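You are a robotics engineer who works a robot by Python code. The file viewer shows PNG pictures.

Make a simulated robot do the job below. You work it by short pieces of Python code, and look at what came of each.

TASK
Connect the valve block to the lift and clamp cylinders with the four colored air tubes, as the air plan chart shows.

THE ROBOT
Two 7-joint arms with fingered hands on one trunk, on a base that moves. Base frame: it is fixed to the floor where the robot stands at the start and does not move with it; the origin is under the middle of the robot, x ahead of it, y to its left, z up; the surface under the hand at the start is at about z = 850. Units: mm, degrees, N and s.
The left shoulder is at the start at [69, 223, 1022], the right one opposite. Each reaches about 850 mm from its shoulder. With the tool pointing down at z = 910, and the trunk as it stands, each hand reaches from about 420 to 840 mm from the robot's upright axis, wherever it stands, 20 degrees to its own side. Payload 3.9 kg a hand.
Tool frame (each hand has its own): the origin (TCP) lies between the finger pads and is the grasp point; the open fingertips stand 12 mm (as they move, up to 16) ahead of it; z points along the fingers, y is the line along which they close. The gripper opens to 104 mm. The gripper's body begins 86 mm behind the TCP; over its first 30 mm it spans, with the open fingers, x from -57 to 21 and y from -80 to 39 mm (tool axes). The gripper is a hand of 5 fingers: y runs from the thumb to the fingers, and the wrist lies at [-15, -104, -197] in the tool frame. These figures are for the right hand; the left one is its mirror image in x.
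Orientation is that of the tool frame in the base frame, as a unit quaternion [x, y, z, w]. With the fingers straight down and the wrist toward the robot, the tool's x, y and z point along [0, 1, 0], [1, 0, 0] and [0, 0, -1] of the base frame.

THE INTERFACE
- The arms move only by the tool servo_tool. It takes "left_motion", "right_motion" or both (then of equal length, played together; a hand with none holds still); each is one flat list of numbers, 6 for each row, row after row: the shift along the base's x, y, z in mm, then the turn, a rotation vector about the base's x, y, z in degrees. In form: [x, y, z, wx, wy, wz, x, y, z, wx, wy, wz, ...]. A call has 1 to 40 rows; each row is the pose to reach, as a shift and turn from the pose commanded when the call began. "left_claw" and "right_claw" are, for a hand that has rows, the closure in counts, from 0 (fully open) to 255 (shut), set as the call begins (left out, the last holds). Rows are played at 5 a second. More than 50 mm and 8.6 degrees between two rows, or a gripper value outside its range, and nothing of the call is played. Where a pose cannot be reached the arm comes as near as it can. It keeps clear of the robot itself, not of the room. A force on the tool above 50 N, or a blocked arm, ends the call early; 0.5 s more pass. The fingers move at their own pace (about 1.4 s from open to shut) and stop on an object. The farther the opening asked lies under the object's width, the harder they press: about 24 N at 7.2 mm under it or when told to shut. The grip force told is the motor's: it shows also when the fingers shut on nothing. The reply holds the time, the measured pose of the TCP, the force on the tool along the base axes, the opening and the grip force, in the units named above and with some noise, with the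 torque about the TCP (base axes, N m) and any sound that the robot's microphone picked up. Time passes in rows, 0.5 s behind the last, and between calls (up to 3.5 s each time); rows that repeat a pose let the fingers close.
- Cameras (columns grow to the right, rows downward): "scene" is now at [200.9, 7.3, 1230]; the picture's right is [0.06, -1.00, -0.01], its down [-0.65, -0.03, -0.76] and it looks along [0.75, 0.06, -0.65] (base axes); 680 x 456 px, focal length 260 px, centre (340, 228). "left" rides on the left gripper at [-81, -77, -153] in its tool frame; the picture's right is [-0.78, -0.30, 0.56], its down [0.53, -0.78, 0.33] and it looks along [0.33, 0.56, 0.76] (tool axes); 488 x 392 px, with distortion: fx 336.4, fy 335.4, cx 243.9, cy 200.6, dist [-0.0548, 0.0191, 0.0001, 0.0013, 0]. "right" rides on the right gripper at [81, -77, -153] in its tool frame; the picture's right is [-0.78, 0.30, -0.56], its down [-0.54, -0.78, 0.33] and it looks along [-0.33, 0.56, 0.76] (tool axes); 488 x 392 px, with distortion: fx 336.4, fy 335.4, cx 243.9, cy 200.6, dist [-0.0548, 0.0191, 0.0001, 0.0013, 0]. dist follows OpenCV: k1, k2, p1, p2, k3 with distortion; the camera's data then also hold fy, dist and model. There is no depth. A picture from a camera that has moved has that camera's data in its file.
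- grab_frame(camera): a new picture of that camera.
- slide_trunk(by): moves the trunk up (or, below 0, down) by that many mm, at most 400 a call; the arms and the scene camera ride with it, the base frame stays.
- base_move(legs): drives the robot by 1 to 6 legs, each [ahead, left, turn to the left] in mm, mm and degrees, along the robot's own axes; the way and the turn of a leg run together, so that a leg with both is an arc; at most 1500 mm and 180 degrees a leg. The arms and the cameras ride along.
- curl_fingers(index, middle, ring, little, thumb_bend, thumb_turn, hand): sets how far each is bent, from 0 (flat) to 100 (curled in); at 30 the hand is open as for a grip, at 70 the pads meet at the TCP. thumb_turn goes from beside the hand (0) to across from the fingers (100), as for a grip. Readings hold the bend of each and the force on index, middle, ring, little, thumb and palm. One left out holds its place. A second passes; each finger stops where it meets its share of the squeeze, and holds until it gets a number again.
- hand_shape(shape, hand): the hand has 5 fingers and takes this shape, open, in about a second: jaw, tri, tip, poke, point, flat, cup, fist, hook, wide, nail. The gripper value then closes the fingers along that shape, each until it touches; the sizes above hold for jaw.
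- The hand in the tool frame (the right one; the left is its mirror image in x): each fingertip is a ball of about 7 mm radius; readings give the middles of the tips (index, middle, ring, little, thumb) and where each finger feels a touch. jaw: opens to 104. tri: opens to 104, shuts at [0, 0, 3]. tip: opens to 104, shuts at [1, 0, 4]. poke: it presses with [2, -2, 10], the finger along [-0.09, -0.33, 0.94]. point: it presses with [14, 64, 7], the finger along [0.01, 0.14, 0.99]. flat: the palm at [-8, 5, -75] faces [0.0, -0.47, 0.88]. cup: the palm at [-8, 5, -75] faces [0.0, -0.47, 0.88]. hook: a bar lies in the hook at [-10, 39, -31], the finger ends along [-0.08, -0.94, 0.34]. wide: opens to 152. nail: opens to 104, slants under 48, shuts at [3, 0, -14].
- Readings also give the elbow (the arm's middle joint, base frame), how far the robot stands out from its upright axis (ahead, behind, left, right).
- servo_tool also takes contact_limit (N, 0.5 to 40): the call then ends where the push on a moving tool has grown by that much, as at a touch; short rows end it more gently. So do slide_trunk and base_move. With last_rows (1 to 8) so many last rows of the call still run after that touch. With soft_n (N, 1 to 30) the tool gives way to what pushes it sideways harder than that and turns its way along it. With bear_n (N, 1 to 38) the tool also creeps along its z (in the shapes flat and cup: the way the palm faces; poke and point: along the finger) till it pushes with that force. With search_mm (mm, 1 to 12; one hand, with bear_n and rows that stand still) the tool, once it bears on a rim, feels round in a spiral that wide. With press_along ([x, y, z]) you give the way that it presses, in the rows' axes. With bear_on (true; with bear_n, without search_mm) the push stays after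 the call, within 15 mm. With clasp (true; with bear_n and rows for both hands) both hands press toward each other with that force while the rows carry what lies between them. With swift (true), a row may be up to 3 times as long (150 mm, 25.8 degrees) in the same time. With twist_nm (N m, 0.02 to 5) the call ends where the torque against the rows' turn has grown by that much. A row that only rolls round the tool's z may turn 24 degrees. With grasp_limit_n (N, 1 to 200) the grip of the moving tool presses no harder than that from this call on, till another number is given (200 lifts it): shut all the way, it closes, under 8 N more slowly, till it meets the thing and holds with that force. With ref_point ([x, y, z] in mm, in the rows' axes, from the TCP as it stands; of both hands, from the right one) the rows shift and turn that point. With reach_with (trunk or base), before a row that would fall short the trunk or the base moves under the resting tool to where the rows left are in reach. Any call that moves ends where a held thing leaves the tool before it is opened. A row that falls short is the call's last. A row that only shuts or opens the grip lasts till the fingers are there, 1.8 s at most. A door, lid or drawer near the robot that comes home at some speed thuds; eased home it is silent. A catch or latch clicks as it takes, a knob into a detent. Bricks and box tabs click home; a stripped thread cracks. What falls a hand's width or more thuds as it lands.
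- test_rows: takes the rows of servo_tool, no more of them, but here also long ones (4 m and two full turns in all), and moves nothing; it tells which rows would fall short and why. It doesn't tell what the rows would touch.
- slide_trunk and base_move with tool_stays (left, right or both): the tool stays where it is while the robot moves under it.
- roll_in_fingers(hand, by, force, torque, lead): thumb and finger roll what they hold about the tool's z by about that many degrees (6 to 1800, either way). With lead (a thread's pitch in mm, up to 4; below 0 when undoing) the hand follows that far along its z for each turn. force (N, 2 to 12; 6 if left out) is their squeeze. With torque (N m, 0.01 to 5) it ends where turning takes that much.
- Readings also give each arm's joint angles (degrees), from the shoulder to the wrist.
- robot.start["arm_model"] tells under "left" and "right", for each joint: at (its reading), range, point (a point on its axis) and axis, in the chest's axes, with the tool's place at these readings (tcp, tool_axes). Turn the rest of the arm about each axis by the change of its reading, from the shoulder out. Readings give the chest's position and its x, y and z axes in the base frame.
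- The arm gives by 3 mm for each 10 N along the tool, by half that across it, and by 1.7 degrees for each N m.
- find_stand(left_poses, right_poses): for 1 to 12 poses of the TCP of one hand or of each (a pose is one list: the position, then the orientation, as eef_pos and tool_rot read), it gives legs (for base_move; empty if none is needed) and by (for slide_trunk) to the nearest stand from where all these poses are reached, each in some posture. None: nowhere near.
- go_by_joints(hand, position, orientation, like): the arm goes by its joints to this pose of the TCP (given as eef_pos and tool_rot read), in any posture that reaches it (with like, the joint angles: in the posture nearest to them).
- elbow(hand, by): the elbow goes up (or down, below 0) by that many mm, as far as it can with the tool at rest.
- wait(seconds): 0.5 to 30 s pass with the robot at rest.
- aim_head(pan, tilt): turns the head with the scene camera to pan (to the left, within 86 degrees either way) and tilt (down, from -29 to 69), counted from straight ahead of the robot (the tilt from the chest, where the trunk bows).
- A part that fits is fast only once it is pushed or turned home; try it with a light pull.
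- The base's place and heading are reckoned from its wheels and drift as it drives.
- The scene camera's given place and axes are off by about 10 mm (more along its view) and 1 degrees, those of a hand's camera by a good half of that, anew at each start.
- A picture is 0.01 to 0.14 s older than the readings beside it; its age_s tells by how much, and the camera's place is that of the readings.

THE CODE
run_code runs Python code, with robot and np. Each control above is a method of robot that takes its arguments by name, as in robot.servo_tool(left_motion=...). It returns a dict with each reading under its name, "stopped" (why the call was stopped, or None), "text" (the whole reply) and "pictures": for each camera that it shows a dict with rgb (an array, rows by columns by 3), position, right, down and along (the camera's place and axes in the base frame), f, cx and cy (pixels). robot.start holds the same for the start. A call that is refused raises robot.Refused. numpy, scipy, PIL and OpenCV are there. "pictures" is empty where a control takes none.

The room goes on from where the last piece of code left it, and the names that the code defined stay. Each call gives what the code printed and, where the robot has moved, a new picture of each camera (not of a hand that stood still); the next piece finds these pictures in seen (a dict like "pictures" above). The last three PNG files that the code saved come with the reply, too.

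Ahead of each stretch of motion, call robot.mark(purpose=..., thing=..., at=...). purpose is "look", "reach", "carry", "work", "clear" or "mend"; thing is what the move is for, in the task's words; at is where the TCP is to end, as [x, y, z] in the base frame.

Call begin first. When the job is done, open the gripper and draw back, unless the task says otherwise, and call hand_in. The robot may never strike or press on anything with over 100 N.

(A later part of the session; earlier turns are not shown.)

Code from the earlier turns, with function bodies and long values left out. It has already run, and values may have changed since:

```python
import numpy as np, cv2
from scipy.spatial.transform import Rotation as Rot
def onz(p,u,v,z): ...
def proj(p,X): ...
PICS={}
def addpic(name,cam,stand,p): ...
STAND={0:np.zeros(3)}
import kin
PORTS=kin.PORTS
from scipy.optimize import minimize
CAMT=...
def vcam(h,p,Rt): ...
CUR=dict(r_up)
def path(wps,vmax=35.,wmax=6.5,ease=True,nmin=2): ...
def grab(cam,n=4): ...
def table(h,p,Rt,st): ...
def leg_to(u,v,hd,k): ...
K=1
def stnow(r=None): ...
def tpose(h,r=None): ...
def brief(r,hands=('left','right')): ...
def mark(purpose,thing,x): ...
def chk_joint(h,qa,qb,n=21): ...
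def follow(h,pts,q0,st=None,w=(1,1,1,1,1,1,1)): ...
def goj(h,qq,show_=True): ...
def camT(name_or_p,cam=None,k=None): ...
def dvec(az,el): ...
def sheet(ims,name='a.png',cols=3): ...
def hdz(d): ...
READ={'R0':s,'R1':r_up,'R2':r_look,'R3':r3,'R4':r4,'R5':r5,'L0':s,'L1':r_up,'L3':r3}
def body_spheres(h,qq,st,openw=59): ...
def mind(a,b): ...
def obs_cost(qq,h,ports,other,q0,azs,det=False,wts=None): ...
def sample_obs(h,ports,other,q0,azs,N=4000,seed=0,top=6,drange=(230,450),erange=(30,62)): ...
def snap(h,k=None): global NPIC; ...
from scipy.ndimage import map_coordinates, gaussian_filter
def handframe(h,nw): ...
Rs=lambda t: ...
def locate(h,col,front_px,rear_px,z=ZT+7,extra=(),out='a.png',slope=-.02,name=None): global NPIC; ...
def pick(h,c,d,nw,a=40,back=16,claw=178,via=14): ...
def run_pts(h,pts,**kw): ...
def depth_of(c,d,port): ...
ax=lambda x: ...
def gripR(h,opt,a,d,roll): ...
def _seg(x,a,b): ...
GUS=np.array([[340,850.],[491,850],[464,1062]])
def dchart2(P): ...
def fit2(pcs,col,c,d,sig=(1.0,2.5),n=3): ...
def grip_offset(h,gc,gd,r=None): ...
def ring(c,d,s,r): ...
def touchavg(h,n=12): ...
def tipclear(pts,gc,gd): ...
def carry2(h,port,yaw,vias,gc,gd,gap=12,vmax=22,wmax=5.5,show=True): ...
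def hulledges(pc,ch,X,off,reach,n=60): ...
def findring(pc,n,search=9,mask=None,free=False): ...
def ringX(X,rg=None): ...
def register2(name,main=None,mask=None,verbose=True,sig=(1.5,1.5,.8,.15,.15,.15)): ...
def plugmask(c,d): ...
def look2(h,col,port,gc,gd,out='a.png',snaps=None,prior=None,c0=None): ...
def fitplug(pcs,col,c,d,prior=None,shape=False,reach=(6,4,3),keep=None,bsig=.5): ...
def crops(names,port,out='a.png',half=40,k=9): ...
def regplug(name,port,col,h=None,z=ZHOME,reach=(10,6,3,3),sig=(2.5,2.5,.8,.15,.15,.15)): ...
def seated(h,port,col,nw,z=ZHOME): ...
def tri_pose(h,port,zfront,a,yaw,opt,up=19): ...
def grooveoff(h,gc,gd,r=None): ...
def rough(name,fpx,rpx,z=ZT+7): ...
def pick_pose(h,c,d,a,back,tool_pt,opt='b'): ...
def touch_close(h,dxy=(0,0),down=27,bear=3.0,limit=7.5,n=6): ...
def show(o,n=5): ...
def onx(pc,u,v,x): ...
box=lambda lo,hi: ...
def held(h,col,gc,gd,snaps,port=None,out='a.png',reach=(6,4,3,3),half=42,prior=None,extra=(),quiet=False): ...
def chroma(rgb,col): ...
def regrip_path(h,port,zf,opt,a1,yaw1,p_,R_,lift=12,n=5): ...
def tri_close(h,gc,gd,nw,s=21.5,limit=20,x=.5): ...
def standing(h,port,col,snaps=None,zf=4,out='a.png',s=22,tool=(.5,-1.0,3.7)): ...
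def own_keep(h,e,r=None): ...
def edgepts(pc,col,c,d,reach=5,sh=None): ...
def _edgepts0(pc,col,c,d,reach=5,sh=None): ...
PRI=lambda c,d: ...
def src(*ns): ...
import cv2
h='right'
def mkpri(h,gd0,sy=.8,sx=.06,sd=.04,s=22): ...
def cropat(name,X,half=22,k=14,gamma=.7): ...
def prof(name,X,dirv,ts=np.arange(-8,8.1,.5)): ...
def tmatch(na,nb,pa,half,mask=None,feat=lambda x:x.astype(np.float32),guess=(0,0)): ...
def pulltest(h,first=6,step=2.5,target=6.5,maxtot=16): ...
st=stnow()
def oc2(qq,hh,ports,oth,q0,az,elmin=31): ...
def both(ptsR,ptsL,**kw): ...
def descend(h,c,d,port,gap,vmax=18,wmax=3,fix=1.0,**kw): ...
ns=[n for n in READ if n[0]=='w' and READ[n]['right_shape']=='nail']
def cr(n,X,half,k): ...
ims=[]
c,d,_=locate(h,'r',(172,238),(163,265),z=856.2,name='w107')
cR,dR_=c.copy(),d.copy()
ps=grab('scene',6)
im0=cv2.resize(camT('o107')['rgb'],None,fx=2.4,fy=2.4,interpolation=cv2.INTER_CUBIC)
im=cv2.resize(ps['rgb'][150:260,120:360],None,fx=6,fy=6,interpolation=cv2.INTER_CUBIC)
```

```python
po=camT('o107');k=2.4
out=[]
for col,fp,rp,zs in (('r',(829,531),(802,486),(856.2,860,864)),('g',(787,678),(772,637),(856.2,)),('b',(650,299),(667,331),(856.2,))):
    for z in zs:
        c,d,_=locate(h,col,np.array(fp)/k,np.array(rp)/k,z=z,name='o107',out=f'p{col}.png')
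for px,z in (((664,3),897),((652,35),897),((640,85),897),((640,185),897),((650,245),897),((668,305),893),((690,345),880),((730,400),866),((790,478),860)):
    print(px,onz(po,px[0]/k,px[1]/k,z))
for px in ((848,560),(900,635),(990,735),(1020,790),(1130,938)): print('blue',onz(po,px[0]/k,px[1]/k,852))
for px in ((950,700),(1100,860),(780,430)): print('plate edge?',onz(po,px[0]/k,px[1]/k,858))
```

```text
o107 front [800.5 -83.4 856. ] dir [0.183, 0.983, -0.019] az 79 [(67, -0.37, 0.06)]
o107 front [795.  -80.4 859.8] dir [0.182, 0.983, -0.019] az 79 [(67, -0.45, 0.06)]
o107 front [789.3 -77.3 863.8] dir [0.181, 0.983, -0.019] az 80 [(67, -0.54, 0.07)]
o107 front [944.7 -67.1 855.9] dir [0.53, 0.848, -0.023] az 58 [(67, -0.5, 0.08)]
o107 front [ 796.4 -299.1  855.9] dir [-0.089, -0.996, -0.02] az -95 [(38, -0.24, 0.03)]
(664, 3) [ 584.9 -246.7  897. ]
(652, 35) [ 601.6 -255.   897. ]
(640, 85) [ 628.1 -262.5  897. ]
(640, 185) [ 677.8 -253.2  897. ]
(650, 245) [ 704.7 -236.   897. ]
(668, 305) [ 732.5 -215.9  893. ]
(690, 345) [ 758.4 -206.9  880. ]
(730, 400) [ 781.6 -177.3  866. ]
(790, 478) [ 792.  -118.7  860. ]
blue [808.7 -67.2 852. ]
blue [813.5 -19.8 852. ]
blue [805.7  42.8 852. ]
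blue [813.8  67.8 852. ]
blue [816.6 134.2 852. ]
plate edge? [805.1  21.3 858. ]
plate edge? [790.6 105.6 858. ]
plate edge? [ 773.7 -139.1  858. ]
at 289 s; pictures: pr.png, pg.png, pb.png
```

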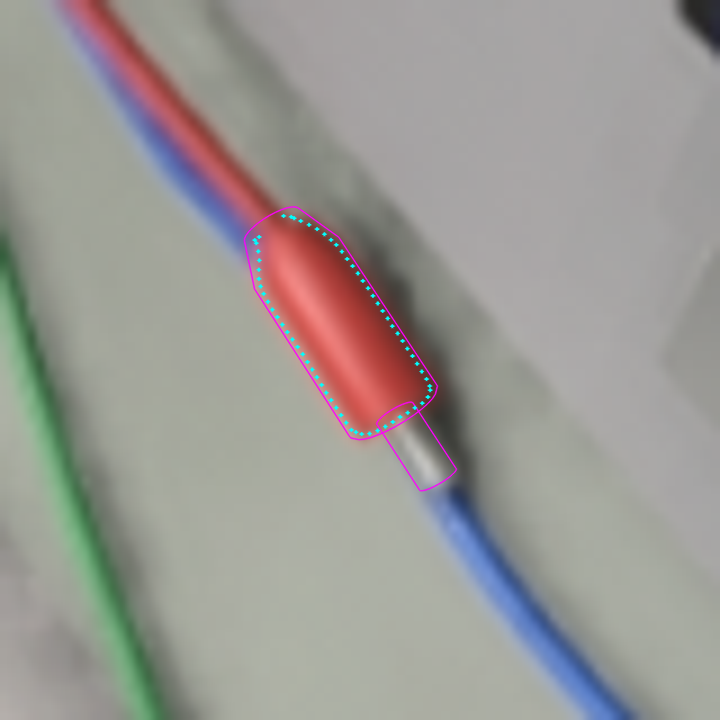

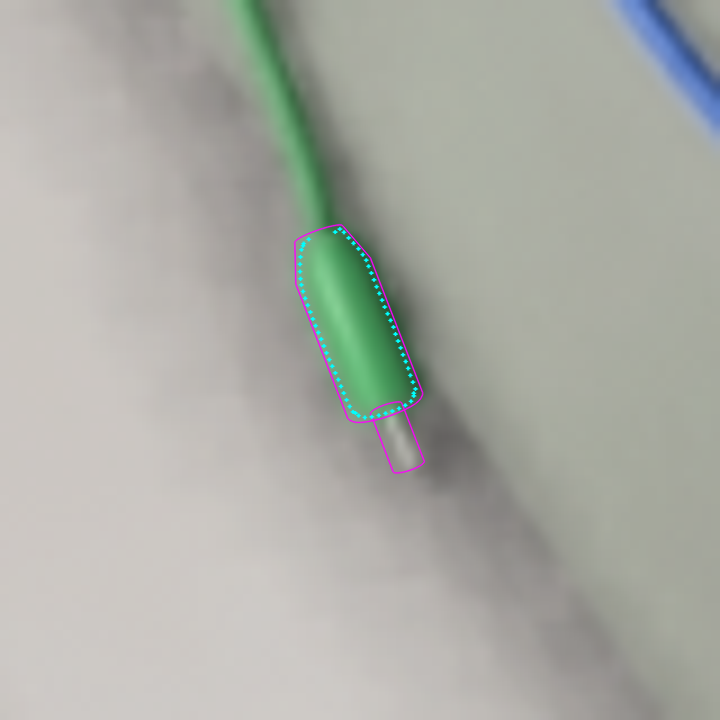

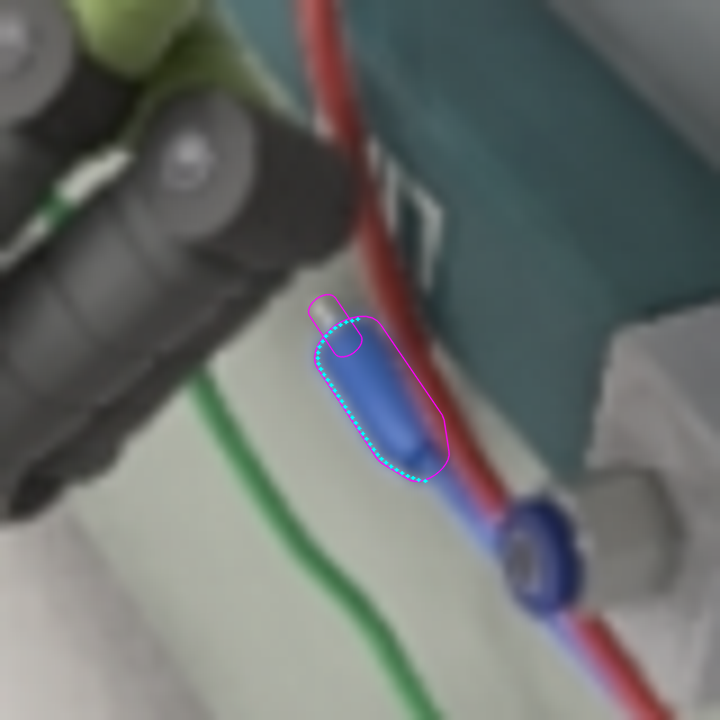

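```python
def pp2(h,c,d,a,back,roll=0,opt='b',tp=(.5,-1,4)):
    Rp=gripR(h,opt,a,hdz(d),roll);pinch=np.array(c)-back*hdz(d);return pinch-Rp@(np.array(tp)*[-kin.SG[h],1,1]),Rp
sts={'S1':st,'S2':(145,-330,45,241),'S2b':(145,-280,45,241)}
for a,roll in ((-8,0),(-4,0),(0,0),(-4,6),(0,6),(0,-6),(4,6)):
    ptcp,Rp=pp2(h,cR,dR_,a,15,roll);P,rr=kin.hpts(h,ptcp,Rp);dd=kin.dbig(P)-rr
    print(a,roll,'y',Rp[:,1].round(2),'big %.0f (%d)'%(dd.min(),dd.argmin()))
    for k_,s_ in sts.items():
        b_=kin.best(h,ptcp,Rp,s_,branch=0);print('    ',k_,None if b_ is None else (round(b_[0]),round(b_[1]),float(b_[3]),b_[4].round()))
print('insert')
for a in (5,15,25,40,70):
  for yaw in (160,175,190):
    g=kin.plugdir(h,'b',a);Ri=kin.insR(h,g,yaw);pi=np.array(PORTS['Crear'])+[0,0,5+18]-Ri@[.5,-1,4]
    print(a,yaw,np.round(kin.handclear(h,pi,Ri)),[None if b_ is None else (round(b_[0]),float(b_[3]),b_[4].round().astype(int).tolist()) for b_ in (kin.best(h,pi,Ri,s_,branch=0) for s_ in sts.values())])
```

```text
-8 0 y [-1.   0.2  0. ] big 17 (5)
     S1 None
     S2 (53, 53, 120.0, array([  82.,   14., -125.,   58.,  146.,  -65., -102.]))
     S2b (60, 62, 112.5, array([  81.,   25., -118.,   72.,  135.,  -63.,  -97.]))
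-4 0 y [-1.   0.2  0. ] big 11 (5)
     S1 (5, 5, 127.5, array([  77.,   -4., -131.,   26.,  159.,  -75., -112.]))
     S2 (55, 55, 112.5, array([  80.,   18., -118.,   63.,  138.,  -63., -100.]))
     S2b (60, 64, 112.5, array([  81.,   27., -118.,   76.,  134.,  -58.,  -98.]))
0 0 y [-1.   0.2  0. ] big 4 (5)
     S1 (22, 22, 120.0, array([  78.,    2., -124.,   37.,  152.,  -68., -111.]))
     S2 (59, 59, 112.5, array([  81.,   21., -118.,   68.,  138.,  -58., -102.]))
     S2b (60, 66, 112.5, array([  82.,   30., -119.,   80.,  133.,  -54., -100.]))
-4 6 y [-1.   0.2  0.1] big 11 (5)
     S1 None
     S2 (46, 46, 112.5, array([  78.,   18., -117.,   58.,  144.,  -67., -107.]))
     S2b (58, 58, 112.5, array([  79.,   27., -117.,   71.,  141.,  -63., -105.]))
0 6 y [-1.   0.2  0.1] big 5 (5)
     S1 (11, 11, 120.0, array([  75.,    0., -124.,   27.,  158.,  -76., -117.]))
     S2 (51, 51, 112.5, array([  79.,   21., -117.,   63.,  145.,  -62., -109.]))
     S2b (60, 60, 112.5, array([  80.,   30., -118.,   75.,  141.,  -58., -107.]))
0 -6 y [-1.   0.2 -0.1] big 6 (5)
     S1 (21, 21, 120.0, array([  81.,    3., -124.,   44.,  145.,  -63., -104.]))
     S2 (45, 45, 105.0, array([  78.,   22., -111.,   72.,  122.,  -58.,  -91.]))
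     S2b (49, 49, 105.0, array([  78.,   31., -111.,   84.,  118.,  -56.,  -88.]))
4 6 y [-1.   0.2  0.1] big -1 (5)
     S1 (23, 23, 112.5, array([  75.,    6., -116.,   37.,  150.,  -69., -116.]))
     S2 (55, 55, 112.5, array([  79.,   23., -117.,   67.,  145.,  -58., -111.]))
     S2b (60, 62, 112.5, array([  80.,   32., -118.,   79.,  141.,  -54., -110.]))
insert
5 160 [138. -14.] [(-16, 7.5, [32, 12, 7, 46, 92, -90, -14]), (-16, 30.0, [21, 25, -2, 59, 110, -88, -11]), (-16, 52.5, [16, 37, -15, 64, 129, -82, -16])]
5 175 [101.  -8.] [None, (16, 142.5, [68, 31, -136, 37, -147, -93, -51]), (17, 135.0, [66, 41, -126, 46, -158, -90, -52])]
5 190 [ 76. -25.] [None, None, (-32, 37.5, [52, 21, -23, 9, 102, -120, -39])]
15 160 [141.   8.] [(13, 22.5, [30, 19, -6, 56, 98, -82, -12]), (13, 45.0, [20, 34, -15, 68, 116, -77, -13]), (13, 75.0, [22, 51, -37, 72, 142, -68, -24])]
15 175 [104.  -5.] [(17, 135.0, [69, 22, -130, 26, -153, -86, -47]), (22, 142.5, [76, 36, -140, 49, -151, -81, -57]), (22, 142.5, [78, 43, -140, 56, -155, -81, -60])]
15 190 [79. -6.] [None, (-8, 135.0, [66, 22, -128, 17, -165, -105, -50]), (6, 150.0, [74, 31, -145, 37, -156, -99, -59])]
25 160 [145.  15.] [(45, 37.5, [30, 27, -19, 65, 102, -71, -10]), (45, 75.0, [31, 51, -46, 76, 135, -58, -21]), (40, 90.0, [33, 61, -57, 80, 149, -55, -30])]
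25 175 [113.   9.] [(39, 82.5, [57, 32, -74, 43, 147, -73, -33]), (32, 90.0, [53, 47, -75, 60, 151, -71, -35]), (25, 97.5, [53, 55, -80, 66, 156, -71, -39])]
25 190 [89. 14.] [None, (16, 97.5, [63, 35, -90, 40, 155, -89, -44]), (20, 97.5, [59, 44, -86, 51, 153, -88, -44])]
40 160 [111.  35.] [(60, 37.5, [29, 28, -19, 77, 86, -69, -3]), (60, 75.0, [31, 55, -45, 87, 117, -50, -11]), (60, 97.5, [46, 68, -73, 91, 142, -41, -28])]
40 175 [134.  33.] [(60, 75.0, [55, 38, -65, 61, 126, -63, -25]), (55, 90.0, [56, 53, -76, 74, 139, -58, -31]), (52, 97.5, [57, 61, -82, 80, 145, -58, -37])]
40 190 [113.  35.] [(40, 97.5, [70, 28, -94, 40, 151, -76, -45]), (46, 97.5, [67, 44, -91, 60, 147, -73, -44]), (41, 97.5, [63, 53, -87, 68, 145, -73, -44])]
70 160 [25. 46.] [(60, 60.0, [40, 41, -46, 96, 64, -58, 18]), (60, 75.0, [37, 58, -50, 107, 72, -49, 18]), (60, 82.5, [30, 67, -47, 112, 77, -44, 15])]
70 175 [43. 46.] [(60, 52.5, [40, 36, -39, 87, 74, -67, -6]), (60, 75.0, [42, 56, -53, 100, 88, -54, -6]), (60, 90.0, [51, 68, -70, 105, 99, -43, -11])]
70 190 [63. 46.] [(60, 67.5, [54, 39, -59, 78, 95, -64, -24]), (60, 82.5, [56, 55, -70, 91, 105, -56, -27]), (60, 90.0, [58, 64, -75, 97, 111, -53, -31])]
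at 289 s; pictures: none, as the robot has not moved
```

```python
S2=(145,-320,45,241)
c_,R_=kin.chest(st);c2,R2=kin.chest(S2);print(c_,c2,np.degrees(np.arctan2(R_[1,0],R_[0,0])))
leg=leg_to(145,-320,45,K);print(leg)
dst=np.array([2,90,0.]);st2={'c':st['c']+dst,'R':st['R']}
ptcp,Rp=pp2(h,cR,dR_,-4,15,0)
t=table(h,ptcp,Rp,st2);print(np.c_[kin.SW,t[0][:,0],t[1][:,0]][10:20].round())
H1=np.array([560,-62,985.])
t=table(h,H1,Rp,st2);print(np.c_[kin.SW,t[0][:,0],t[1][:,0]][10:20].round())
qH=t[1][14,0]
print(chk_joint(h,CUR['right_joint angles'],qH,11))
for x in np.linspace(0,1,5):
    s_={'c':st['c']+dst*x,'R':st['R']}
    for hh,qq in (('right',qH),('left',CUR['left_joint angles'])):
        sp=body_spheres(hh,qq,s_,20 if hh=='right' else 59);print(x,hh,round((kin.dbig(sp[0])-sp[1]).min()),round((kin.dlow(sp[0])-sp[1]).min()),end=' | ')
    print()
print(mind(body_spheres('right',qH,st,20),body_spheres('left',CUR['left_joint angles'],st)))
f=follow(h,path([(H1,Rp),(ptcp+[6,3,50],Rp),(ptcp,Rp)],12),qH,st2);print(f[::2])
_,_,_,pL2,RL2=kin.fk('left',CUR['left_joint angles'],st2);pc=vcam('left',pL2,RL2);print(pL2,pc['position'],{n:proj(pc,np.array(PORTS[n]))[0].round().tolist() for n in PORTS},proj(pc,cR),proj(pc,np.array([655,-88,865.])))
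```

```text
[ 126.1 -434.7 1278.5] [ 126.2 -338.8 1276.1] 45.59227527369607
[67.7, 66.1, -0.6]
[[  75.  -10.   60.   23.  -78.   66.  102.  -80.  -89.]
 [  82.    5.   64.   23.  -86.   66.  109.  -76.  -90.]
 [  90.   19.   68.   23.  -94.   66.  115.  -72.  -92.]
 [  98.   33.   72.   23. -102.   66.  122.  -68.  -94.]
 [ 105.   46.   76.   22. -110.   66.  130.  -65.  -97.]
 [ 112.   58.   80.   20. -118.   66.  137.  -62. -100.]
 [ 120.   56.   84.   18. -125.   66.  145.  -59. -104.]
 [ 128.   31.   87.   16. -132.   66.  154.  -57. -108.]
 [ 135.    4.   90.   13. -140.   66.  163.  -55. -113.]
 [ 142.  -23.   92.   10. -146.   66.  172.  -54. -118.]]
[[  75.   42.   72.   24.  -74.   62.  109.  -93.  -88.]
 [  82.   56.   76.   25.  -83.   62.  115.  -89.  -89.]
 [  90.   60.   81.   25.  -91.   62.  122.  -85.  -91.]
 [  98.   60.   85.   25.  -99.   62.  128.  -82.  -93.]
 [ 105.   60.   89.   24. -107.   62.  135.  -79.  -96.]
 [ 112.   60.   92.   23. -115.   62.  142.  -76.  -99.]
 [ 120.   44.   96.   21. -123.   62.  149.  -74. -103.]
 [ 128.   22.   99.   19. -131.   62.  157.  -72. -106.]
 [ 135.   -1.  102.   16. -138.   62.  164.  -71. -110.]
 [ 142.  -24.  104.   13. -145.   62.  172.  -70. -115.]]
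[[   0.   595.4 -163.5  959.8   81.9  116.8   46.7  128.5]
 [  10.   569.6 -151.8  959.8   68.3   93.5   42.   100.4]
 [  20.   548.  -143.8  959.8   56.7   74.2   45.    77.9]
 [  30.   531.2 -139.1  959.7   48.1   59.7   51.2   61.4]
 [  40.   519.6 -137.   959.8   43.4   38.1   60.5   50.9]
 [  50.   513.3 -136.9  960.2   43.2   21.5   66.5   46.2]
 [  60.   512.3 -138.3  961.5   47.7   11.4   69.6   46.6]
 [  70.   516.6 -140.7  964.1   56.3   10.    73.3   51.5]
 [  80.   525.8 -143.8  968.7   68.3   17.3   78.9   60.8]
 [  90.   539.6 -147.4  976.    82.7   30.8   88.2   74.5]
 [ 100.   557.2 -151.4  986.5   98.1   44.    96.2   92.5]]
0.0 right 46 55 | 0.0 left 39 128 | 
0.25 right 38 57 | 0.25 left 49 127 | 
0.5 right 34 67 | 0.5 left 62 128 | 
0.75 right 40 81 | 0.75 left 79 127 | 
1.0 right 47 83 | 1.0 left 98 127 | 
46.77257730006215
[[  88.4   24.3 -107.4   63.   134.9  -78.4  -95.8  105.    90.6   45.3  117.8]
 [  87.4   24.6 -107.8   66.2  134.1  -75.3  -94.3  105.    87.4   37.7  110.6]
 [  86.1   24.7 -108.3   68.8  133.1  -72.3  -93.1  105.    82.8   28.5   98.8]
 [  84.4   24.4 -108.8   70.2  132.   -69.7  -92.6  105.    77.1   24.6   87.5]
 [  82.4   23.9 -109.2   70.3  131.1  -67.6  -92.9  105.    70.    17.5   74.8]
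 [  80.1   23.1 -109.5   69.   130.3  -66.2  -94.   105.    61.9   13.6   62.1]
 [  77.7   22.2 -109.8   67.   129.8  -65.1  -95.5  105.    51.5   11.3   42. ]
 [  76.4   21.5 -109.9   65.5  129.6  -64.7  -96.6  105.    45.8   10.6   30.5]]
[ 623.4  105.8 1052.4] [ 459.   189.3 1095.9] {'A': [440.0, 223.0], 'B': [394.0, 179.0], 'C': [357.0, 143.0], 'D': [326.0, 113.0], 'Lrear': [255.0, 103.0], 'Lrod': [209.0, 49.0], 'Crear': [256.0, 1.0], 'Crod': [219.0, -27.0]} [[393.2 -86.8]] [[322.3  80. ]]
at 289 s; pictures: none, as the robot has not moved
```

```python
H1=np.array([615,-70,1015.])
t=table(h,H1,Rp,st2);qH=t[1][14,0];print(qH)
print(chk_joint(h,CUR['right_joint angles'],qH,11))
print([round(mind(body_spheres('right',np.array(CUR['right_joint angles'])*(1-x)+qH*x,st,20),body_spheres('left',CUR['left_joint angles'],st))) for x in np.linspace(0,1,6)])
f=follow(h,path([(H1,Rp),(ptcp+[15,3,70],Rp),(ptcp,Rp)],12),qH,st2);print(f[::3],f[-1])
# right arm volumes at the new stand
vol=[]
g=kin.plugdir(h,'b',25);Ri=kin.insR(h,g,168);pi=np.array(PORTS['Crear'])+[0,0,25]-Ri@[.5,-1,4]
Rc_=gripR(h,'b',28,[1,0,0],0);pcor=np.array([655,-88,868.])
Rs_=kin.insR(h,kin.plugdir(h,'b',70),170)
for p_,R_ in ((ptcp,Rp),(H1,Rp),(pcor,Rc_),(pi,Ri),(pi+[0,0,60],Ri),(pi,Rs_)):
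    b_=kin.best(h,p_,R_,st2,branch=0);print(round(b_[0]),b_[3],b_[4].round(),np.round(kin.handclear(h,p_,R_)));vol.append(body_spheres(h,b_[4],st2,20))
oth=(np.concatenate([v[0] for v in vol]),np.concatenate([v[1] for v in vol]))
st_keep=st;st=st2
ql=np.array(CUR['left_joint angles'])
def oc3(qq,hh,ports,oth,q0,az,elmin=29):
    return oc2(qq,hh,ports,oth,q0,az,elmin)
o=minimize(oc3,ql,args=('left',['Crear','Lrear','D'],oth,ql,80),method='BFGS',options=dict(maxiter=80));obs_cost(o.x,'left',['Crear','Lrear','D'],oth,ql,80,det=True);qL=o.x
st=st_keep
```

```text
[  90.2   23.5 -106.4   50.5  136.2  -88.8 -102.6]
[[   0.   595.4 -163.5  959.8   81.9  116.8   46.7  128.5]
 [  10.   573.7 -154.9  956.3   67.9   98.1   40.3  105.2]
 [  20.   557.1 -149.8  954.1   56.    83.9   39.4   88.1]
 [  30.   546.  -147.4  953.1   47.4   73.4   42.8   77.4]
 [  40.   540.6 -146.9  953.6   43.1   57.5   48.5   72.8]
 [  50.   540.9 -147.9  956.    43.6   48.2   55.9   73.8]
 [  60.   546.7 -149.6  960.8   49.1   46.    64.6   80. ]
 [  70.   557.4 -151.8  968.7   58.8   51.3   73.6   91. ]
 [  80.   572.5 -154.2  980.2   71.9   63.2   85.2  106.4]
 [  90.   591.  -156.7  996.    87.4   75.2  100.6  125.8]
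 [ 100.   612.2 -159.4 1016.6  102.9   83.5  119.2  148.5]]
[89, 70, 49, 36, 33, 51]
[[  90.2   23.8 -106.5   52.   136.2  -87.9 -101.9  105.    96.8   83.5  134.4]
 [  89.8   25.3 -107.    59.9  135.6  -82.4  -98.   105.    95.4   59.2  128.7]
 [  88.6   25.8 -107.6   65.9  134.5  -77.2  -95.   105.    91.3   42.2  119.5]
 [  86.5   25.5 -108.3   69.5  133.1  -72.6  -93.1  105.    84.4   25.9  101.1]
 [  83.6   24.5 -108.9   70.4  131.6  -69.   -92.9  105.    74.4   21.3   81.6]
 [  80.2   23.2 -109.5   69.   130.4  -66.3  -94.1  105.1   62.4   13.8   62.7]
 [  76.9   21.8 -109.9   66.1  129.7  -64.8  -96.2  105.1   47.8   10.8   34.5]] [  76.4   21.5 -109.9   65.5  129.6  -64.7  -96.6  105.1   45.8   10.6   30.5]
58 112.5 [  80.   20. -118.   66.  137.  -62. -100.] [11. 31.]
60 90.0 [ 84.  24. -90.  50. 123. -94. -98.] [ 87. 135.]
51 105.0 [  75.   43. -112.   97.   18.  -41.   44.] [43.  2.]
39 90.0 [ 47.  53. -71.  69. 151. -62. -32.] [129.  11.]
58 82.5 [ 45.  57. -60.  78. 143. -63. -20.] [129.  69.]
60 75.0 [ 38.  58. -50. 103.  83. -52.   1.] [39. 46.]
 q [  74.9    3.9  -51.    29.8  104.4  -80.5 -129.4] tcp [ 597.9  107.9 1060.8] cam [ 434.3  183.1 1119.5] 
 px [[316.0, 33.0], [284.0, 121.0], [347.0, 157.0]] dist [427.7 476.  362.7] el [28.2 25.2 35.8] az [114.3 129.7 135.9] clear 97 50 68 cost 146
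at 289 s; pictures: none, as the robot has not moved
```

```python
st_keep=st;st=st2
oth=(np.concatenate([vol[i][0] for i in (0,2,3,4,5)]),np.concatenate([vol[i][1] for i in (0,2,3,4,5)]))
res=sample_obs('left',['Crear','Lrear'],oth,ql,90,N=5000,top=6,drange=(220,380),erange=(25,50))
st=st_keep
```

```text
q [ 74.7   0.  -68.   30.  105.1 -63.5 -69.7] tcp [610.9  70.5 996.6] cam [ 478.5   67.6 1132.1] 
 px [[456.0, 34.0], [326.0, 62.0]] dist [332.2 382.3] el [40.3 34.2] az [116.  136.9] clear 41 50 38 cost 127
 q [ 76.   -0.4 -70.7  30.  105.1 -63.8 -66.3] tcp [609.1  70.1 998.1] cam [ 482.9   62.8 1139.3] 
 px [[456.0, 34.0], [324.0, 57.0]] dist [332.2 381.1] el [41.9 35.7] az [115.6 137. ] clear 40 50 36 cost 127
 q [ 70.9   0.7 -63.7  29.9 109.2 -65.1 -37.9] tcp [599.8  33.  996.6] cam [ 503.8   60.  1157.7] 
 px [[457.0, 209.0], [352.0, 143.0]] dist [337.1 378.9] el [45.5 39.4] az [111.3 134.6] clear 40 50 41 cost 131
 q [ 72.6   0.9 -69.2  30.  113.1 -64.2 -36.2] tcp [599.9  32.6 998.3] cam [ 508.    57.3 1162.1] 
 px [[457.0, 208.0], [353.0, 141.0]] dist [337.5 378. ] el [46.5 40.4] az [110.6 134.4] clear 40 50 41 cost 131
 q [ 56.4   3.7 -33.7  51.2  76.2 -68.6 -67.5] tcp [588.5  75.1 991.1] cam [ 435.9   72.7 1103.4] 
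 px [[455.0, 36.0], [336.0, 73.0]] dist [335.4 397.9] el [33.7 27.9] az [123.4 141.1] clear 40 50 29 cost 131
 q [ 44.5   1.3 -20.5  78.7  45.6 -89.9  -7.9] tcp [ 514.    41.8 1008.5] cam [ 441.2   16.7 1181.6] 
 px [[455.0, 133.0], [373.0, 62.0]] dist [350.9 411.2] el [48.9 40. ] az [130.  148.4] clear 46 50 8 cost 205
at 289 s; pictures: none, as the robot has not moved
```

```python
for i in (0,2):
    qL=res[i][1];_,_,_,pL,RL=kin.fk('left',qL,st2);pc=vcam('left',pL,RL)
    print(i,[proj(pc,np.array(X,float))[0].round().tolist() for X in (PORTS['Crear'],np.array(PORTS['Crear'])+[0,0,60],(655,-88,865),PORTS['D'],PORTS['C'],PORTS['Lrear'],cR)])
    ptsL=path([(pL2,RL2),(pL,RL)],12,6);fL=follow('left',ptsL,ql,st2);print(len(ptsL),fL[-1],fL[:,8:].min(0))
    print('clear to right',[round(mind(body_spheres('left',fL[-1,:7],st2),v)) for v in vol],[round(mind(body_spheres('left',fL[-1,:7],st2),body_spheres(h,x[:7],st2,20))) for x in f[::3]])
```

```text
0 [[456.0, 34.0], [437.0, -33.0], [371.0, 143.0], [332.0, 183.0], [309.0, 235.0], [326.0, 62.0], [570.0, 202.0]]
15 [ 72.8  -0.9 -59.6  30.   96.5 -65.8 -69.2  56.4 113.1  54.8 114.5] [113.1  54.8 114.5]
clear to right [50, 50, 86, 144, 141, 139] [50, 54, 58, 61, 60, 55, 50]
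2 [[457.0, 209.0], [484.0, 156.0], [337.0, 233.0], [286.0, 247.0], [239.0, 275.0], [352.0, 143.0], [437.0, 389.0]]
21 [ 68.8  -0.6 -54.1  29.9  99.3 -67.7 -37.2  50.4 111.9  56.7  98.3] [111.9  56.   98.3]
clear to right [50, 55, 73, 130, 128, 126] [57, 64, 57, 53, 55, 48, 50]
at 289 s; pictures: none, as the robot has not moved
```

```python
from scipy.ndimage import distance_transform_edt
_m=np.zeros((392,488),np.uint8);cv2.fillPoly(_m,[np.array([(0,222),(70,170),(110,145),(160,146),(178,160),(242,182),(238,215),(200,226),(170,222),(135,248),(200,268),(238,335),(308,378),(308,392),(0,392)])],1)
_m[0,:]=_m[-1,:]=1;_m[:,0]=_m[:,-1]=1;VISD=distance_transform_edt(1-_m)-distance_transform_edt(_m)
def visd(px,hh):
    px=px.copy()
    if hh=='right': px[:,0]=487-px[:,0]
    q_=np.clip(px,[0,0],[487,391]);return map_coordinates(VISD,[q_[:,1],q_[:,0]],order=1)-np.linalg.norm(px-q_,axis=1)
def ocost(qq,hh,X,oth,q0,az,s_,azw=35,el=(25,48),det=False,marg=45,wq=.08):
    X=np.array(X,float);S_,E_,W_,p_,R_=kin.fk(hh,qq,s_);pc=vcam(hh,p_,R_);sp=body_spheres(hh,qq,s_);px=proj(pc,X)
    v=pc['position']-X;dist=np.linalg.norm(v,axis=1);e=np.degrees(np.arcsin(v[0,2]/dist[0]));a=np.degrees(np.arctan2(v[0,1],v[0,0]))
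    c1=(np.minimum(kin.dbig(sp[0]),kin.dlow(sp[0])-45)-sp[1]).min();c2=mind(sp,oth);t=np.linspace(.1,1,12)[:,None,None];los=kin.dchart(X+t*v).min()
    pen=(np.maximum(0,28-visd(px,hh))**2).sum()/10+(np.maximum(0,(v@pc['along'])+50)**2).sum()
    pen+=max(0,35-c1)**2+max(0,marg-c2)**2+max(0,15-los)**2+(np.maximum(0,np.maximum(kin.LO+8-qq,qq-kin.HI+8))**2).sum()+max(0,32-qq[3])**2+max(0,qq[1]-78)**2
    c=pen+dist[0]/3+max(0,e-el[1])**2/4+max(0,el[0]-e)**2/2+max(0,abs(kin.wrap(a-az))-azw)**2/10+np.linalg.norm(qq-q0)*wq
    if det: print(' q',qq.round(1).tolist(),'tcp',p_,'cam',pc['position'],'\n    px',np.round(px).astype(int).tolist(),'dist %.0f el %.0f az %.0f'%(dist[0],e,a),'clear',round(c1),round(c2),round(los),'cost',round(c))
    return c
def osearch(hh,X,oth,q0,az,s_,N=3000,top=5,seed=0,drange=(200,400),**kw):
    rng=np.random.default_rng(seed);X=np.array(X,float);Xm=X.mean(0);out=[];cT,RcT=CAMT[hh];q0=np.array(q0,float)
    for i in range(N):
        cp=X[0]+rng.uniform(*drange)*dvec(az+rng.uniform(-55,55),rng.uniform(22,55))
        if kin.dbig(cp)<55: continue
        u_=rng.uniform(230,430);u_=u_ if hh=='left' else 488-u_
        dc=np.array([(u_-244)/336,(rng.uniform(60,290)-200)/336,1]);dc/=np.linalg.norm(dc);w=(Xm-cp)/np.linalg.norm(Xm-cp)
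        Rc=Rot.from_rotvec(w*rng.uniform(0,2*np.pi)).as_matrix()@Rot.align_vectors([w],[dc])[0].as_matrix();Rt=Rc@RcT.T;p_=cp-Rt@cT
        if kin.handclear(hh,p_,Rt)[0]<20: continue
        o=kin.ik(hh,p_,Rt,s_,[15,40,65,90])
        if o is None: continue
        Q=o[0].reshape(-1,7);ok=((Q>kin.LO+4)&(Q<kin.HI-4)).all(1)
        if not ok.any(): continue
        Q=Q[ok];qq=Q[np.linalg.norm(Q-q0,axis=1).argmin()];out.append((ocost(qq,hh,X,oth,q0,az,s_,**kw),qq))
    out.sort(key=lambda a:a[0]);res=[]
    for f_,x in out[:top]+[(0,q0)]:
        o=minimize(lambda x:ocost(x,hh,X,oth,q0,az,s_,**kw),x,method='BFGS',options=dict(maxiter=50));res.append((o.fun,o.x))
    res.sort(key=lambda a:a[0])
    for f_,x in res: ocost(x,hh,X,oth,q0,az,s_,det=True,**kw)
    return res
Pc=np.array(PORTS['Crear'])
res=osearch('left',[Pc,Pc+[0,0,65],(655,-90,865),(655,-90,900),PORTS['D']],oth,ql,85,st2)
```

```text
q [68.8, -0.1, -53.9, 31.9, 95.6, -67.3, -59.1] tcp [600.8  51.8 987. ] cam [ 478.1   61.5 1131.1] 
    px [[459, 101], [455, 28], [358, 181], [349, 158], [310, 213]] dist 328 el 41 az 117 clear 35 45 29 cost 116
 q [68.0, 6.7, -64.6, 40.4, 109.4, -60.0, -60.5] tcp [592.3  53.9 982.6] cam [ 458.7   66.  1116.4] 
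    px [[458, 102], [447, 28], [361, 185], [350, 160], [310, 213]] dist 329 el 37 az 120 clear 35 45 26 cost 117
 q [62.3, 3.4, -45.9, 41.7, 89.8, -66.5, -57.6] tcp [591.3  53.8 983. ] cam [ 458.5   64.1 1117.7] 
    px [[460, 102], [449, 28], [361, 184], [351, 160], [310, 212]] dist 328 el 38 az 120 clear 35 45 25 cost 117
 q [73.3, 7.7, -70.9, 47.8, 97.2, -63.6, -34.1] tcp [574.5  52.1 998.2] cam [ 481.1   37.9 1162.4] 
    px [[451, 95], [460, 27], [343, 154], [338, 133], [293, 185]] dist 333 el 47 az 119 clear 35 45 15 cost 120
 q [71.6, 11.4, -68.8, 58.1, 86.8, -68.6, -14.1] tcp [544.7  45.8 999.9] cam [ 480.4   20.3 1176.3] 
    px [[440, 90], [459, 27], [328, 128], [325, 109], [273, 154]] dist 334 el 51 az 121 clear 35 47 15 cost 124
 q [72.3, 0.8, -57.1, 32.3, 96.7, -73.5, -141.4] tcp [ 621.1   90.2 1009.8] cam [ 464.5  170.6 1079.9] 
    px [[201, 27], [139, 32], [269, 108], [242, 114], [274, 144]] dist 389 el 25 az 111 clear 35 45 73 cost 131
at 289 s; pictures: none, as the robot has not moved
```

```python
qL=res[2][1]
mark('mend','red tube plug that fell by the chart',H1)
r=goj(h,qH)
leg=leg_to(145,-320,45.6,K);print(leg)
r=robot.base_move(legs=[leg]);brief(r)
STAND[2]=STAND[1].copy();K=2
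sn=snap(h)
for n in sn: register2(n,sig=(6,6,1.5,.3,.3,.5))
sheet([cv2.resize(camT(n)['rgb'],(976,784),interpolation=cv2.INTER_CUBIC) for n in sn],'b.png',cols=2)
```

```text
t 291.0 stopped: None | trunk [-394.0, -3.0] chest [ 123.9 -432.3 1279.7]
right T [ 611.7 -157.2 1019.4] F(t) [0.1 0.1 0.7] Tq [-0.04, 0.03, -0.01] w 0.0 gf 11.3 ff [0.0, 0.0, 0.0, 0.0, 0.1, 0.0] 
    q [86.9, 24.5, -97.5, 51.3, 129.2, -91.6, -99.8] sw 97 clear 94
[68.0, 65.9, 0.0]
t 292.8 stopped: None | trunk [-394.0, -3.0] chest [ 126.3 -339.4 1280. ]
left T [ 623.5  110.5 1054.8] F(t) [ 0.  -0.7 -0.7] Tq [0.0, 0.0, 0.01] w 103.5 gf 0.0 ff [0.0, 0.0, 0.0, 0.0, 0.0, 0.1] 
    q [73.1, 3.5, -52.2, 33.0, 102.2, -74.5, -143.9] sw 51 clear 164
right T [ 615.   -67.  1019.2] F(t) [-0.6  0.1 -0.6] Tq [0.0, -0.01, 0.03] w 0.0 gf 11.2 ff [0.0, 0.0, 0.0, 0.0, 0.0, 0.0] 
    q [87.4, 24.7, -98.5, 51.7, 129.9, -91.1, -99.8] sw 98 clear 91
o108 pe [2.45, 0.16, -0.5, 0.11, 0.01, 0.03] {'A': [-0.1, 0.0], 'B': [0.1, 0.1], 'C': [0.4, 0.1], 'D': [-0.4, -0.3]}
w108 pe [2.72, 3.75, 1.54, 0.08, -0.02, -0.06] {'A': [0.0, -0.2], 'B': [-0.2, 0.1], 'C': [0.0, 0.1], 'Crear': [0.1, 0.0]}
at 293 s; pictures: scene, right, left, b.png
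```

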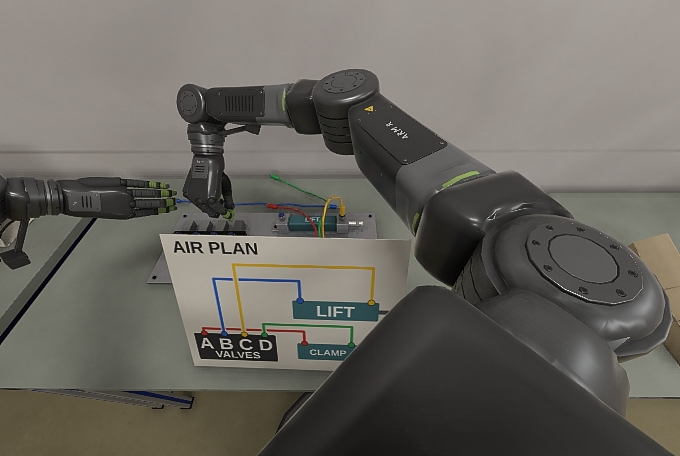

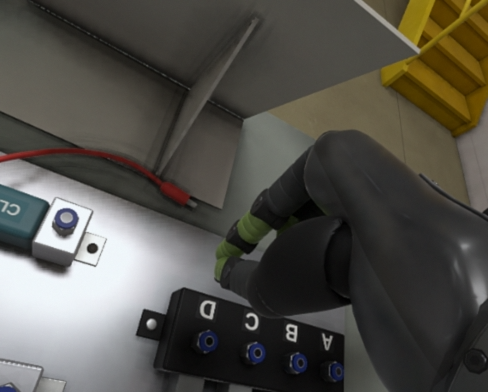

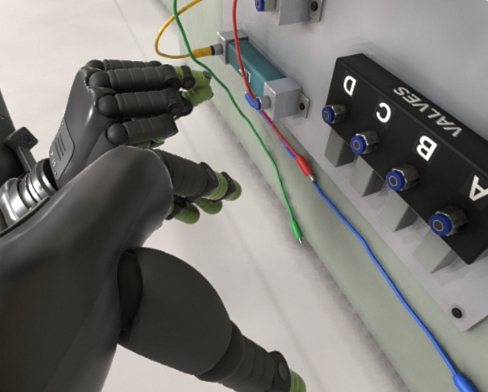

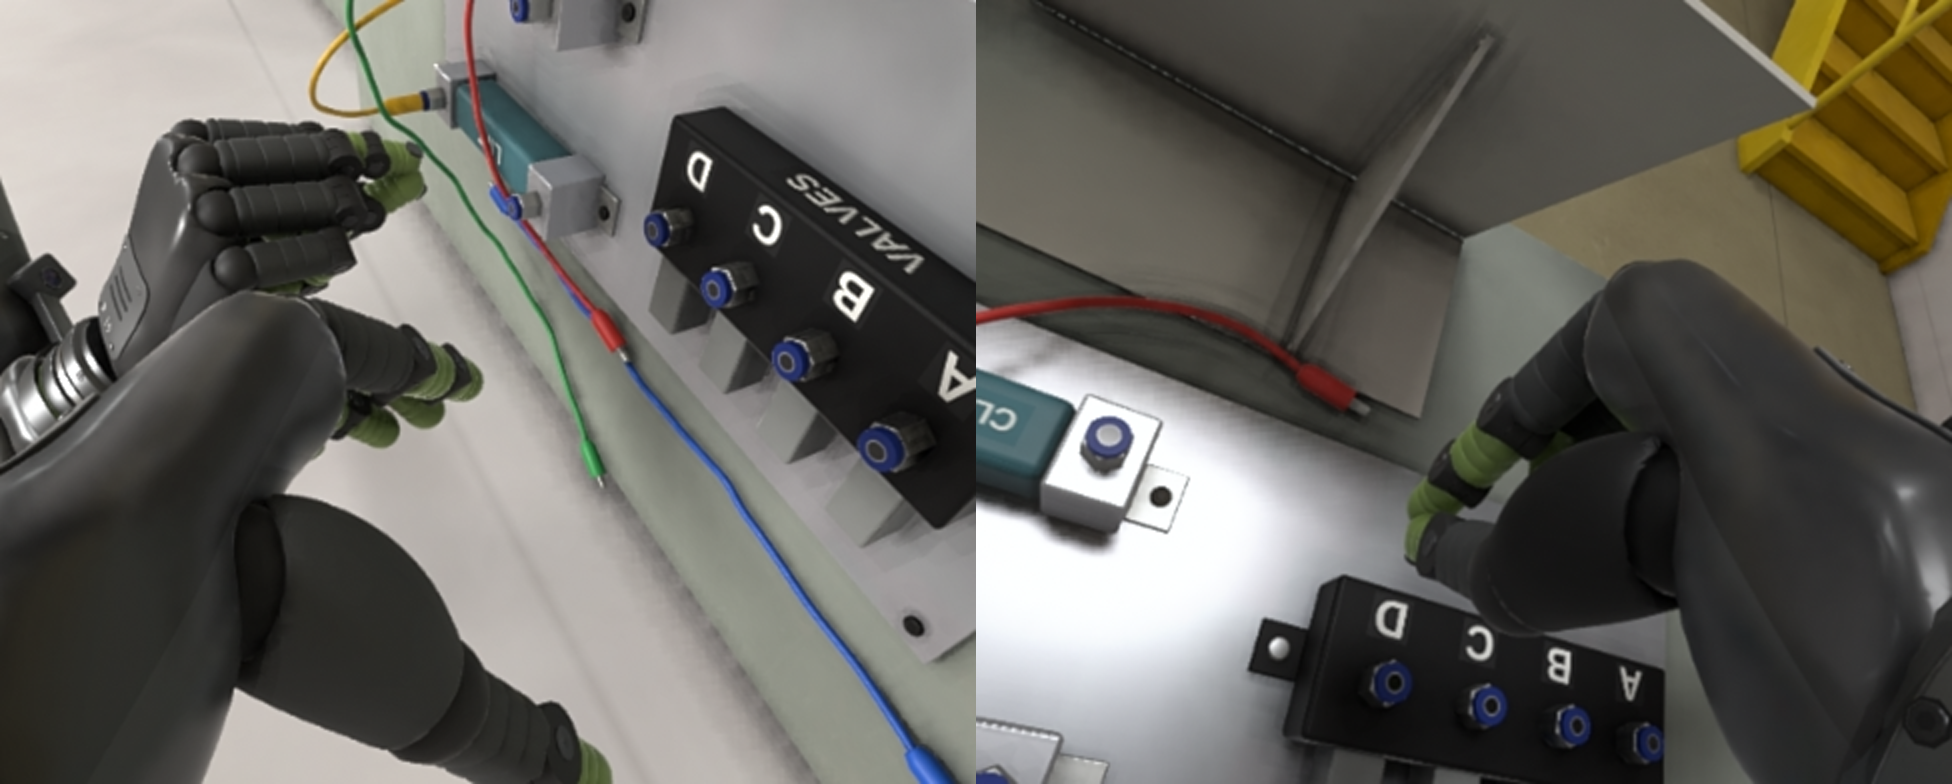

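```python
for hh,n in (('left','o108'),('right','w108')):
    p_h,R_h=handframe(hh,n);p_r,R_r=tpose(hh,READ[n]);print(hh,p_h-p_r,np.degrees(Rot.from_matrix(R_h@R_r.T).as_rotvec()))
pw=camT('w108')
c,d,_=locate(h,'r',(186,200),(164,187),name='w108',extra=[camT('w107')]);cR,dR_=c.copy(),d.copy()
def P2(px,z): return onz(pw,(px[0]-976)/2,px[1]/2,z)
for nm,px,z in (('gusset tip',(1293,349),852),('gusset foot',(1353,180),852),('foot corner',(1421,416),852),('foot corner2',(1463,240),852),('block flange',(1263,617),860),('block flange',(1250,672),860),('blk top',(1341,577),893),('blk top',(1320,580),893),('blk top',(1284,735),893),('clamp flange',(1188,472),860),('clamp flange',(1173,532),860),('cap',(1162,422),899),('cap',(1117,505),899),('cap',(1087,396),899),('cap',(1042,483),899),('lift flange',(1106,765),860),('lift cap',(1060,735),899),('plate edge',(1425,470),858),('plate edge',(1100,350),858)):
    print(nm,P2(px,z))
print('gusset top on the panel', [ (P2((1488,38),z)) for z in (1020,1040,1060)])
print('panel corner',[P2((1815,103),z) for z in (1110,1116)])
```

```text
left [ 1.4  1.4 -2.4] [-0.1  0.  -0.1]
right [ 0.5  1.9 -2.9] [-0.3 -0.1  0.1]
w108 front [501.7 -60.6 855.9] dir [0.161, 0.987, -0.02] az 81 [(65, -0.34, 0.12), (67, -0.33, 0.1)]
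gusset tip [483.2 -98.8 852. ]
gusset foot [ 343.1 -100.6  852. ]
foot corner [490.3 -15.  852. ]
foot corner2 [343.1 -14.2 852. ]
block flange [626.7 -71.6 860. ]
block flange [650.7 -69.9 860. ]
blk top [607.1 -50.6 893. ]
blk top [611.1 -59.5 893. ]
blk top [673.5 -57.  893. ]
clamp flange [ 573.4 -126.   860. ]
clamp flange [ 602.2 -122.2  860. ]
cap [ 570.3 -145.   899. ]
cap [ 608.9 -147.6  899. ]
cap [ 571.2 -175.1  899. ]
cap [ 609.9 -174.9  899. ]
lift flange [ 696.3 -113.5  860. ]
lift cap [ 688.8 -134.3  899. ]
plate edge [525.5  -7.6 858. ]
plate edge [ 530.7 -184.5  858. ]
gusset top on the panel [array([ 399.3,  -88.9, 1020. ]), array([ 434.7,  -95.4, 1040. ]), array([ 470. , -101.8, 1060. ])]
panel corner [array([ 480.5,   -8.7, 1110. ]), array([ 497.7,  -19.9, 1116. ])]
at 293 s; pictures: a.png
```

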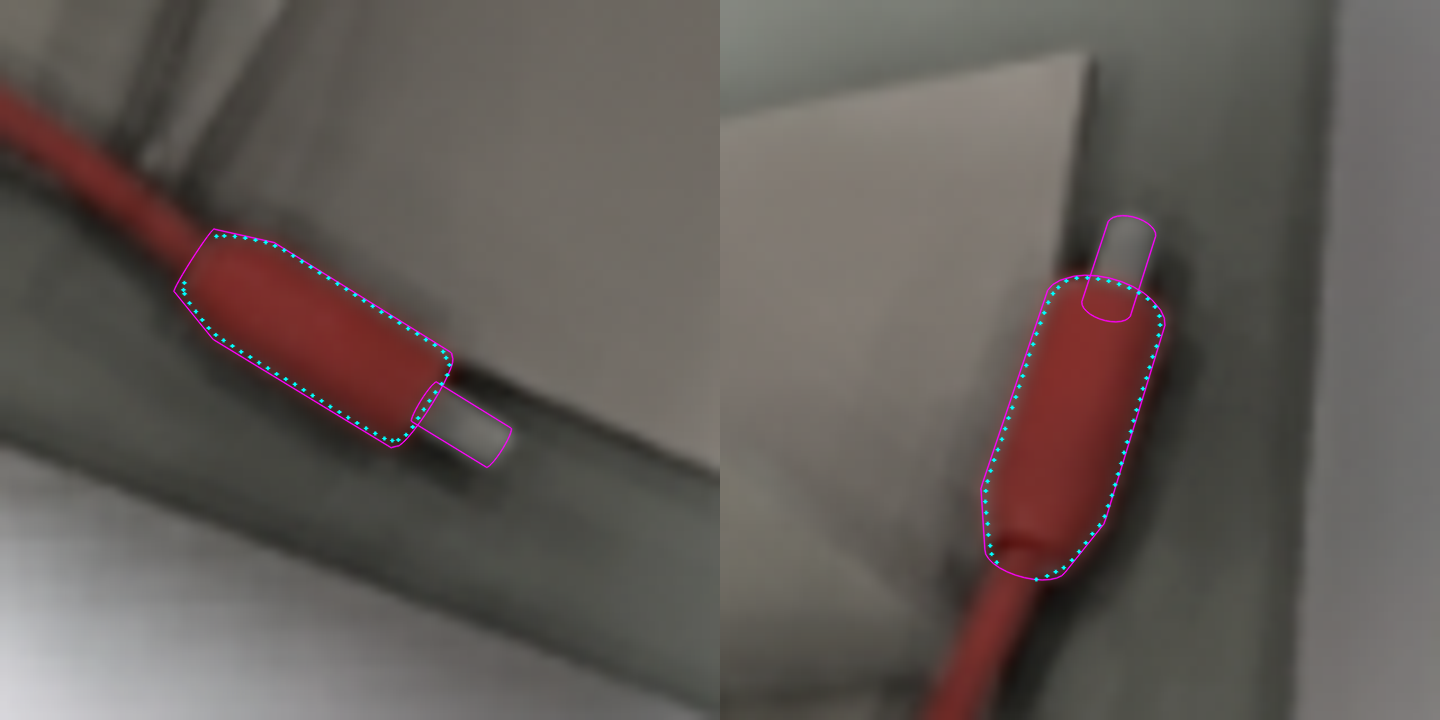

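```python
st=stnow();dT=np.array([.5,1.9,-2.9])
ptcp,Rp=pp2(h,cR,dR_,-4,15,6);print(Rp.round(2))
p0,R0=tpose(h);hov=ptcp+[1,1,22]-dT
ptsR=path([(p0,R0),(ptcp+[22,4,80]-dT,Rp),(hov,Rp)],14,4);f=follow(h,ptsR,CUR[h+'_joint angles']);print(len(ptsR),f[:,8:].min(0),f[-1])
_,_,_,pL,RL=kin.fk('left',qL,st);ptsL=path([tpose('left'),(pL,RL)],12,6.5);fL=follow('left',ptsL,CUR['left_joint angles']);print(len(ptsL),fL[:,8:].min(0),fL[-1])
ptsR=path([(p0,R0),(ptcp+[22,4,80]-dT,Rp),(hov,Rp)],12,4);f=follow(h,ptsR,CUR[h+'_joint angles'])
print([round(mind(body_spheres('left',fL[min(i,len(fL)-1),:7],st),body_spheres(h,f[min(i,len(f)-1),:7],st,20))) for i in range(max(len(f),len(fL)))])
mark('mend','red tube plug that fell by the chart',ptcp)
r=both(ptsR,ptsL,right_claw=206)
sn=snap(h)
for n in sn: register2(n,sig=(3,3,1.5,.2,.2,.2))
nw=sn[1];pw=camT(nw)
c,d,_=locate(h,'r',proj(pw,cR-3*dR_)[0],proj(pw,cR-30*dR_)[0],name=nw)
p_h,R_h=handframe(h,nw);f=np.array(CUR[h+'_fingertips']);print('tips',p_h+R_h@f[0],p_h+R_h@f[4],'want',c-15*hdz(d),'cam-read',p_h-tpose(h)[0])
```

```text
[[-0.1 -1.  -0.1]
 [-1.   0.2 -0.1]
 [ 0.1  0.1 -1. ]]
16 [40.7 12.1 53.1] [  73.4   24.9 -101.2   65.3  129.2  -71.3  -97.9   97.7   40.7   12.1   53.1]
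15 [129.3  58.9 102.9] [ 65.4   6.  -57.2  41.8 100.9 -62.2 -58.   54.1 129.3  58.9 102.9]
[51, 48, 47, 49, 48, 47, 48, 49, 50, 51, 54, 57, 60, 60, 59, 58, 56, 54]
t 297.2 stopped: None | trunk [-394.0, -3.0] chest [ 126.3 -342.4 1279.7]
left T [587.7  57.1 985.2] F(t) [ 0.7 -0.4 -0.4] Tq [-0.01, -0.01, -0.04] w 103.5 gf 0.0 ff [0.1, 0.0, 0.1, 0.1, 0.1, 0.1] 
    q [64.9, 6.9, -56.8, 44.0, 100.1, -62.2, -56.8] sw 54 clear 127
right T [498.8 -78.1 884.4] F(t) [ 0.2 -0.4 -0.1] Tq [-0.01, 0.0, -0.03] w 19.6 gf 0.0 ff [0.0, 0.0, 0.0, 0.1, 0.1, 0.0] 
    q [72.5, 25.3, -99.6, 66.1, 127.5, -71.5, -96.7] sw 96 clear 38
  >> left joints allow a turn about the tool's z of : [10.0, -150.0]
  >> right joints allow a turn about the tool's z of : [60.0, -40.0]
o109 pe [-1.98, 2.75, -0.2, -0.04, -0.02, 0.04] {'B': [-0.0, -0.1], 'C': [-0.1, 0.3], 'D': [0.1, -0.1]}
w109 no ports
w109 front [499.1 -62.7 855.9] dir [0.165, 0.986, -0.021] az 80 [(45, -0.39, 0.04)]
tips [479.1 -76.4 879.7] [514.1 -81.3 876.8] want [496.6 -77.5 855.9] cam-read [-1.4 -0.2 -2.9]
at 297 s; pictures: scene, right, left, a.png
```

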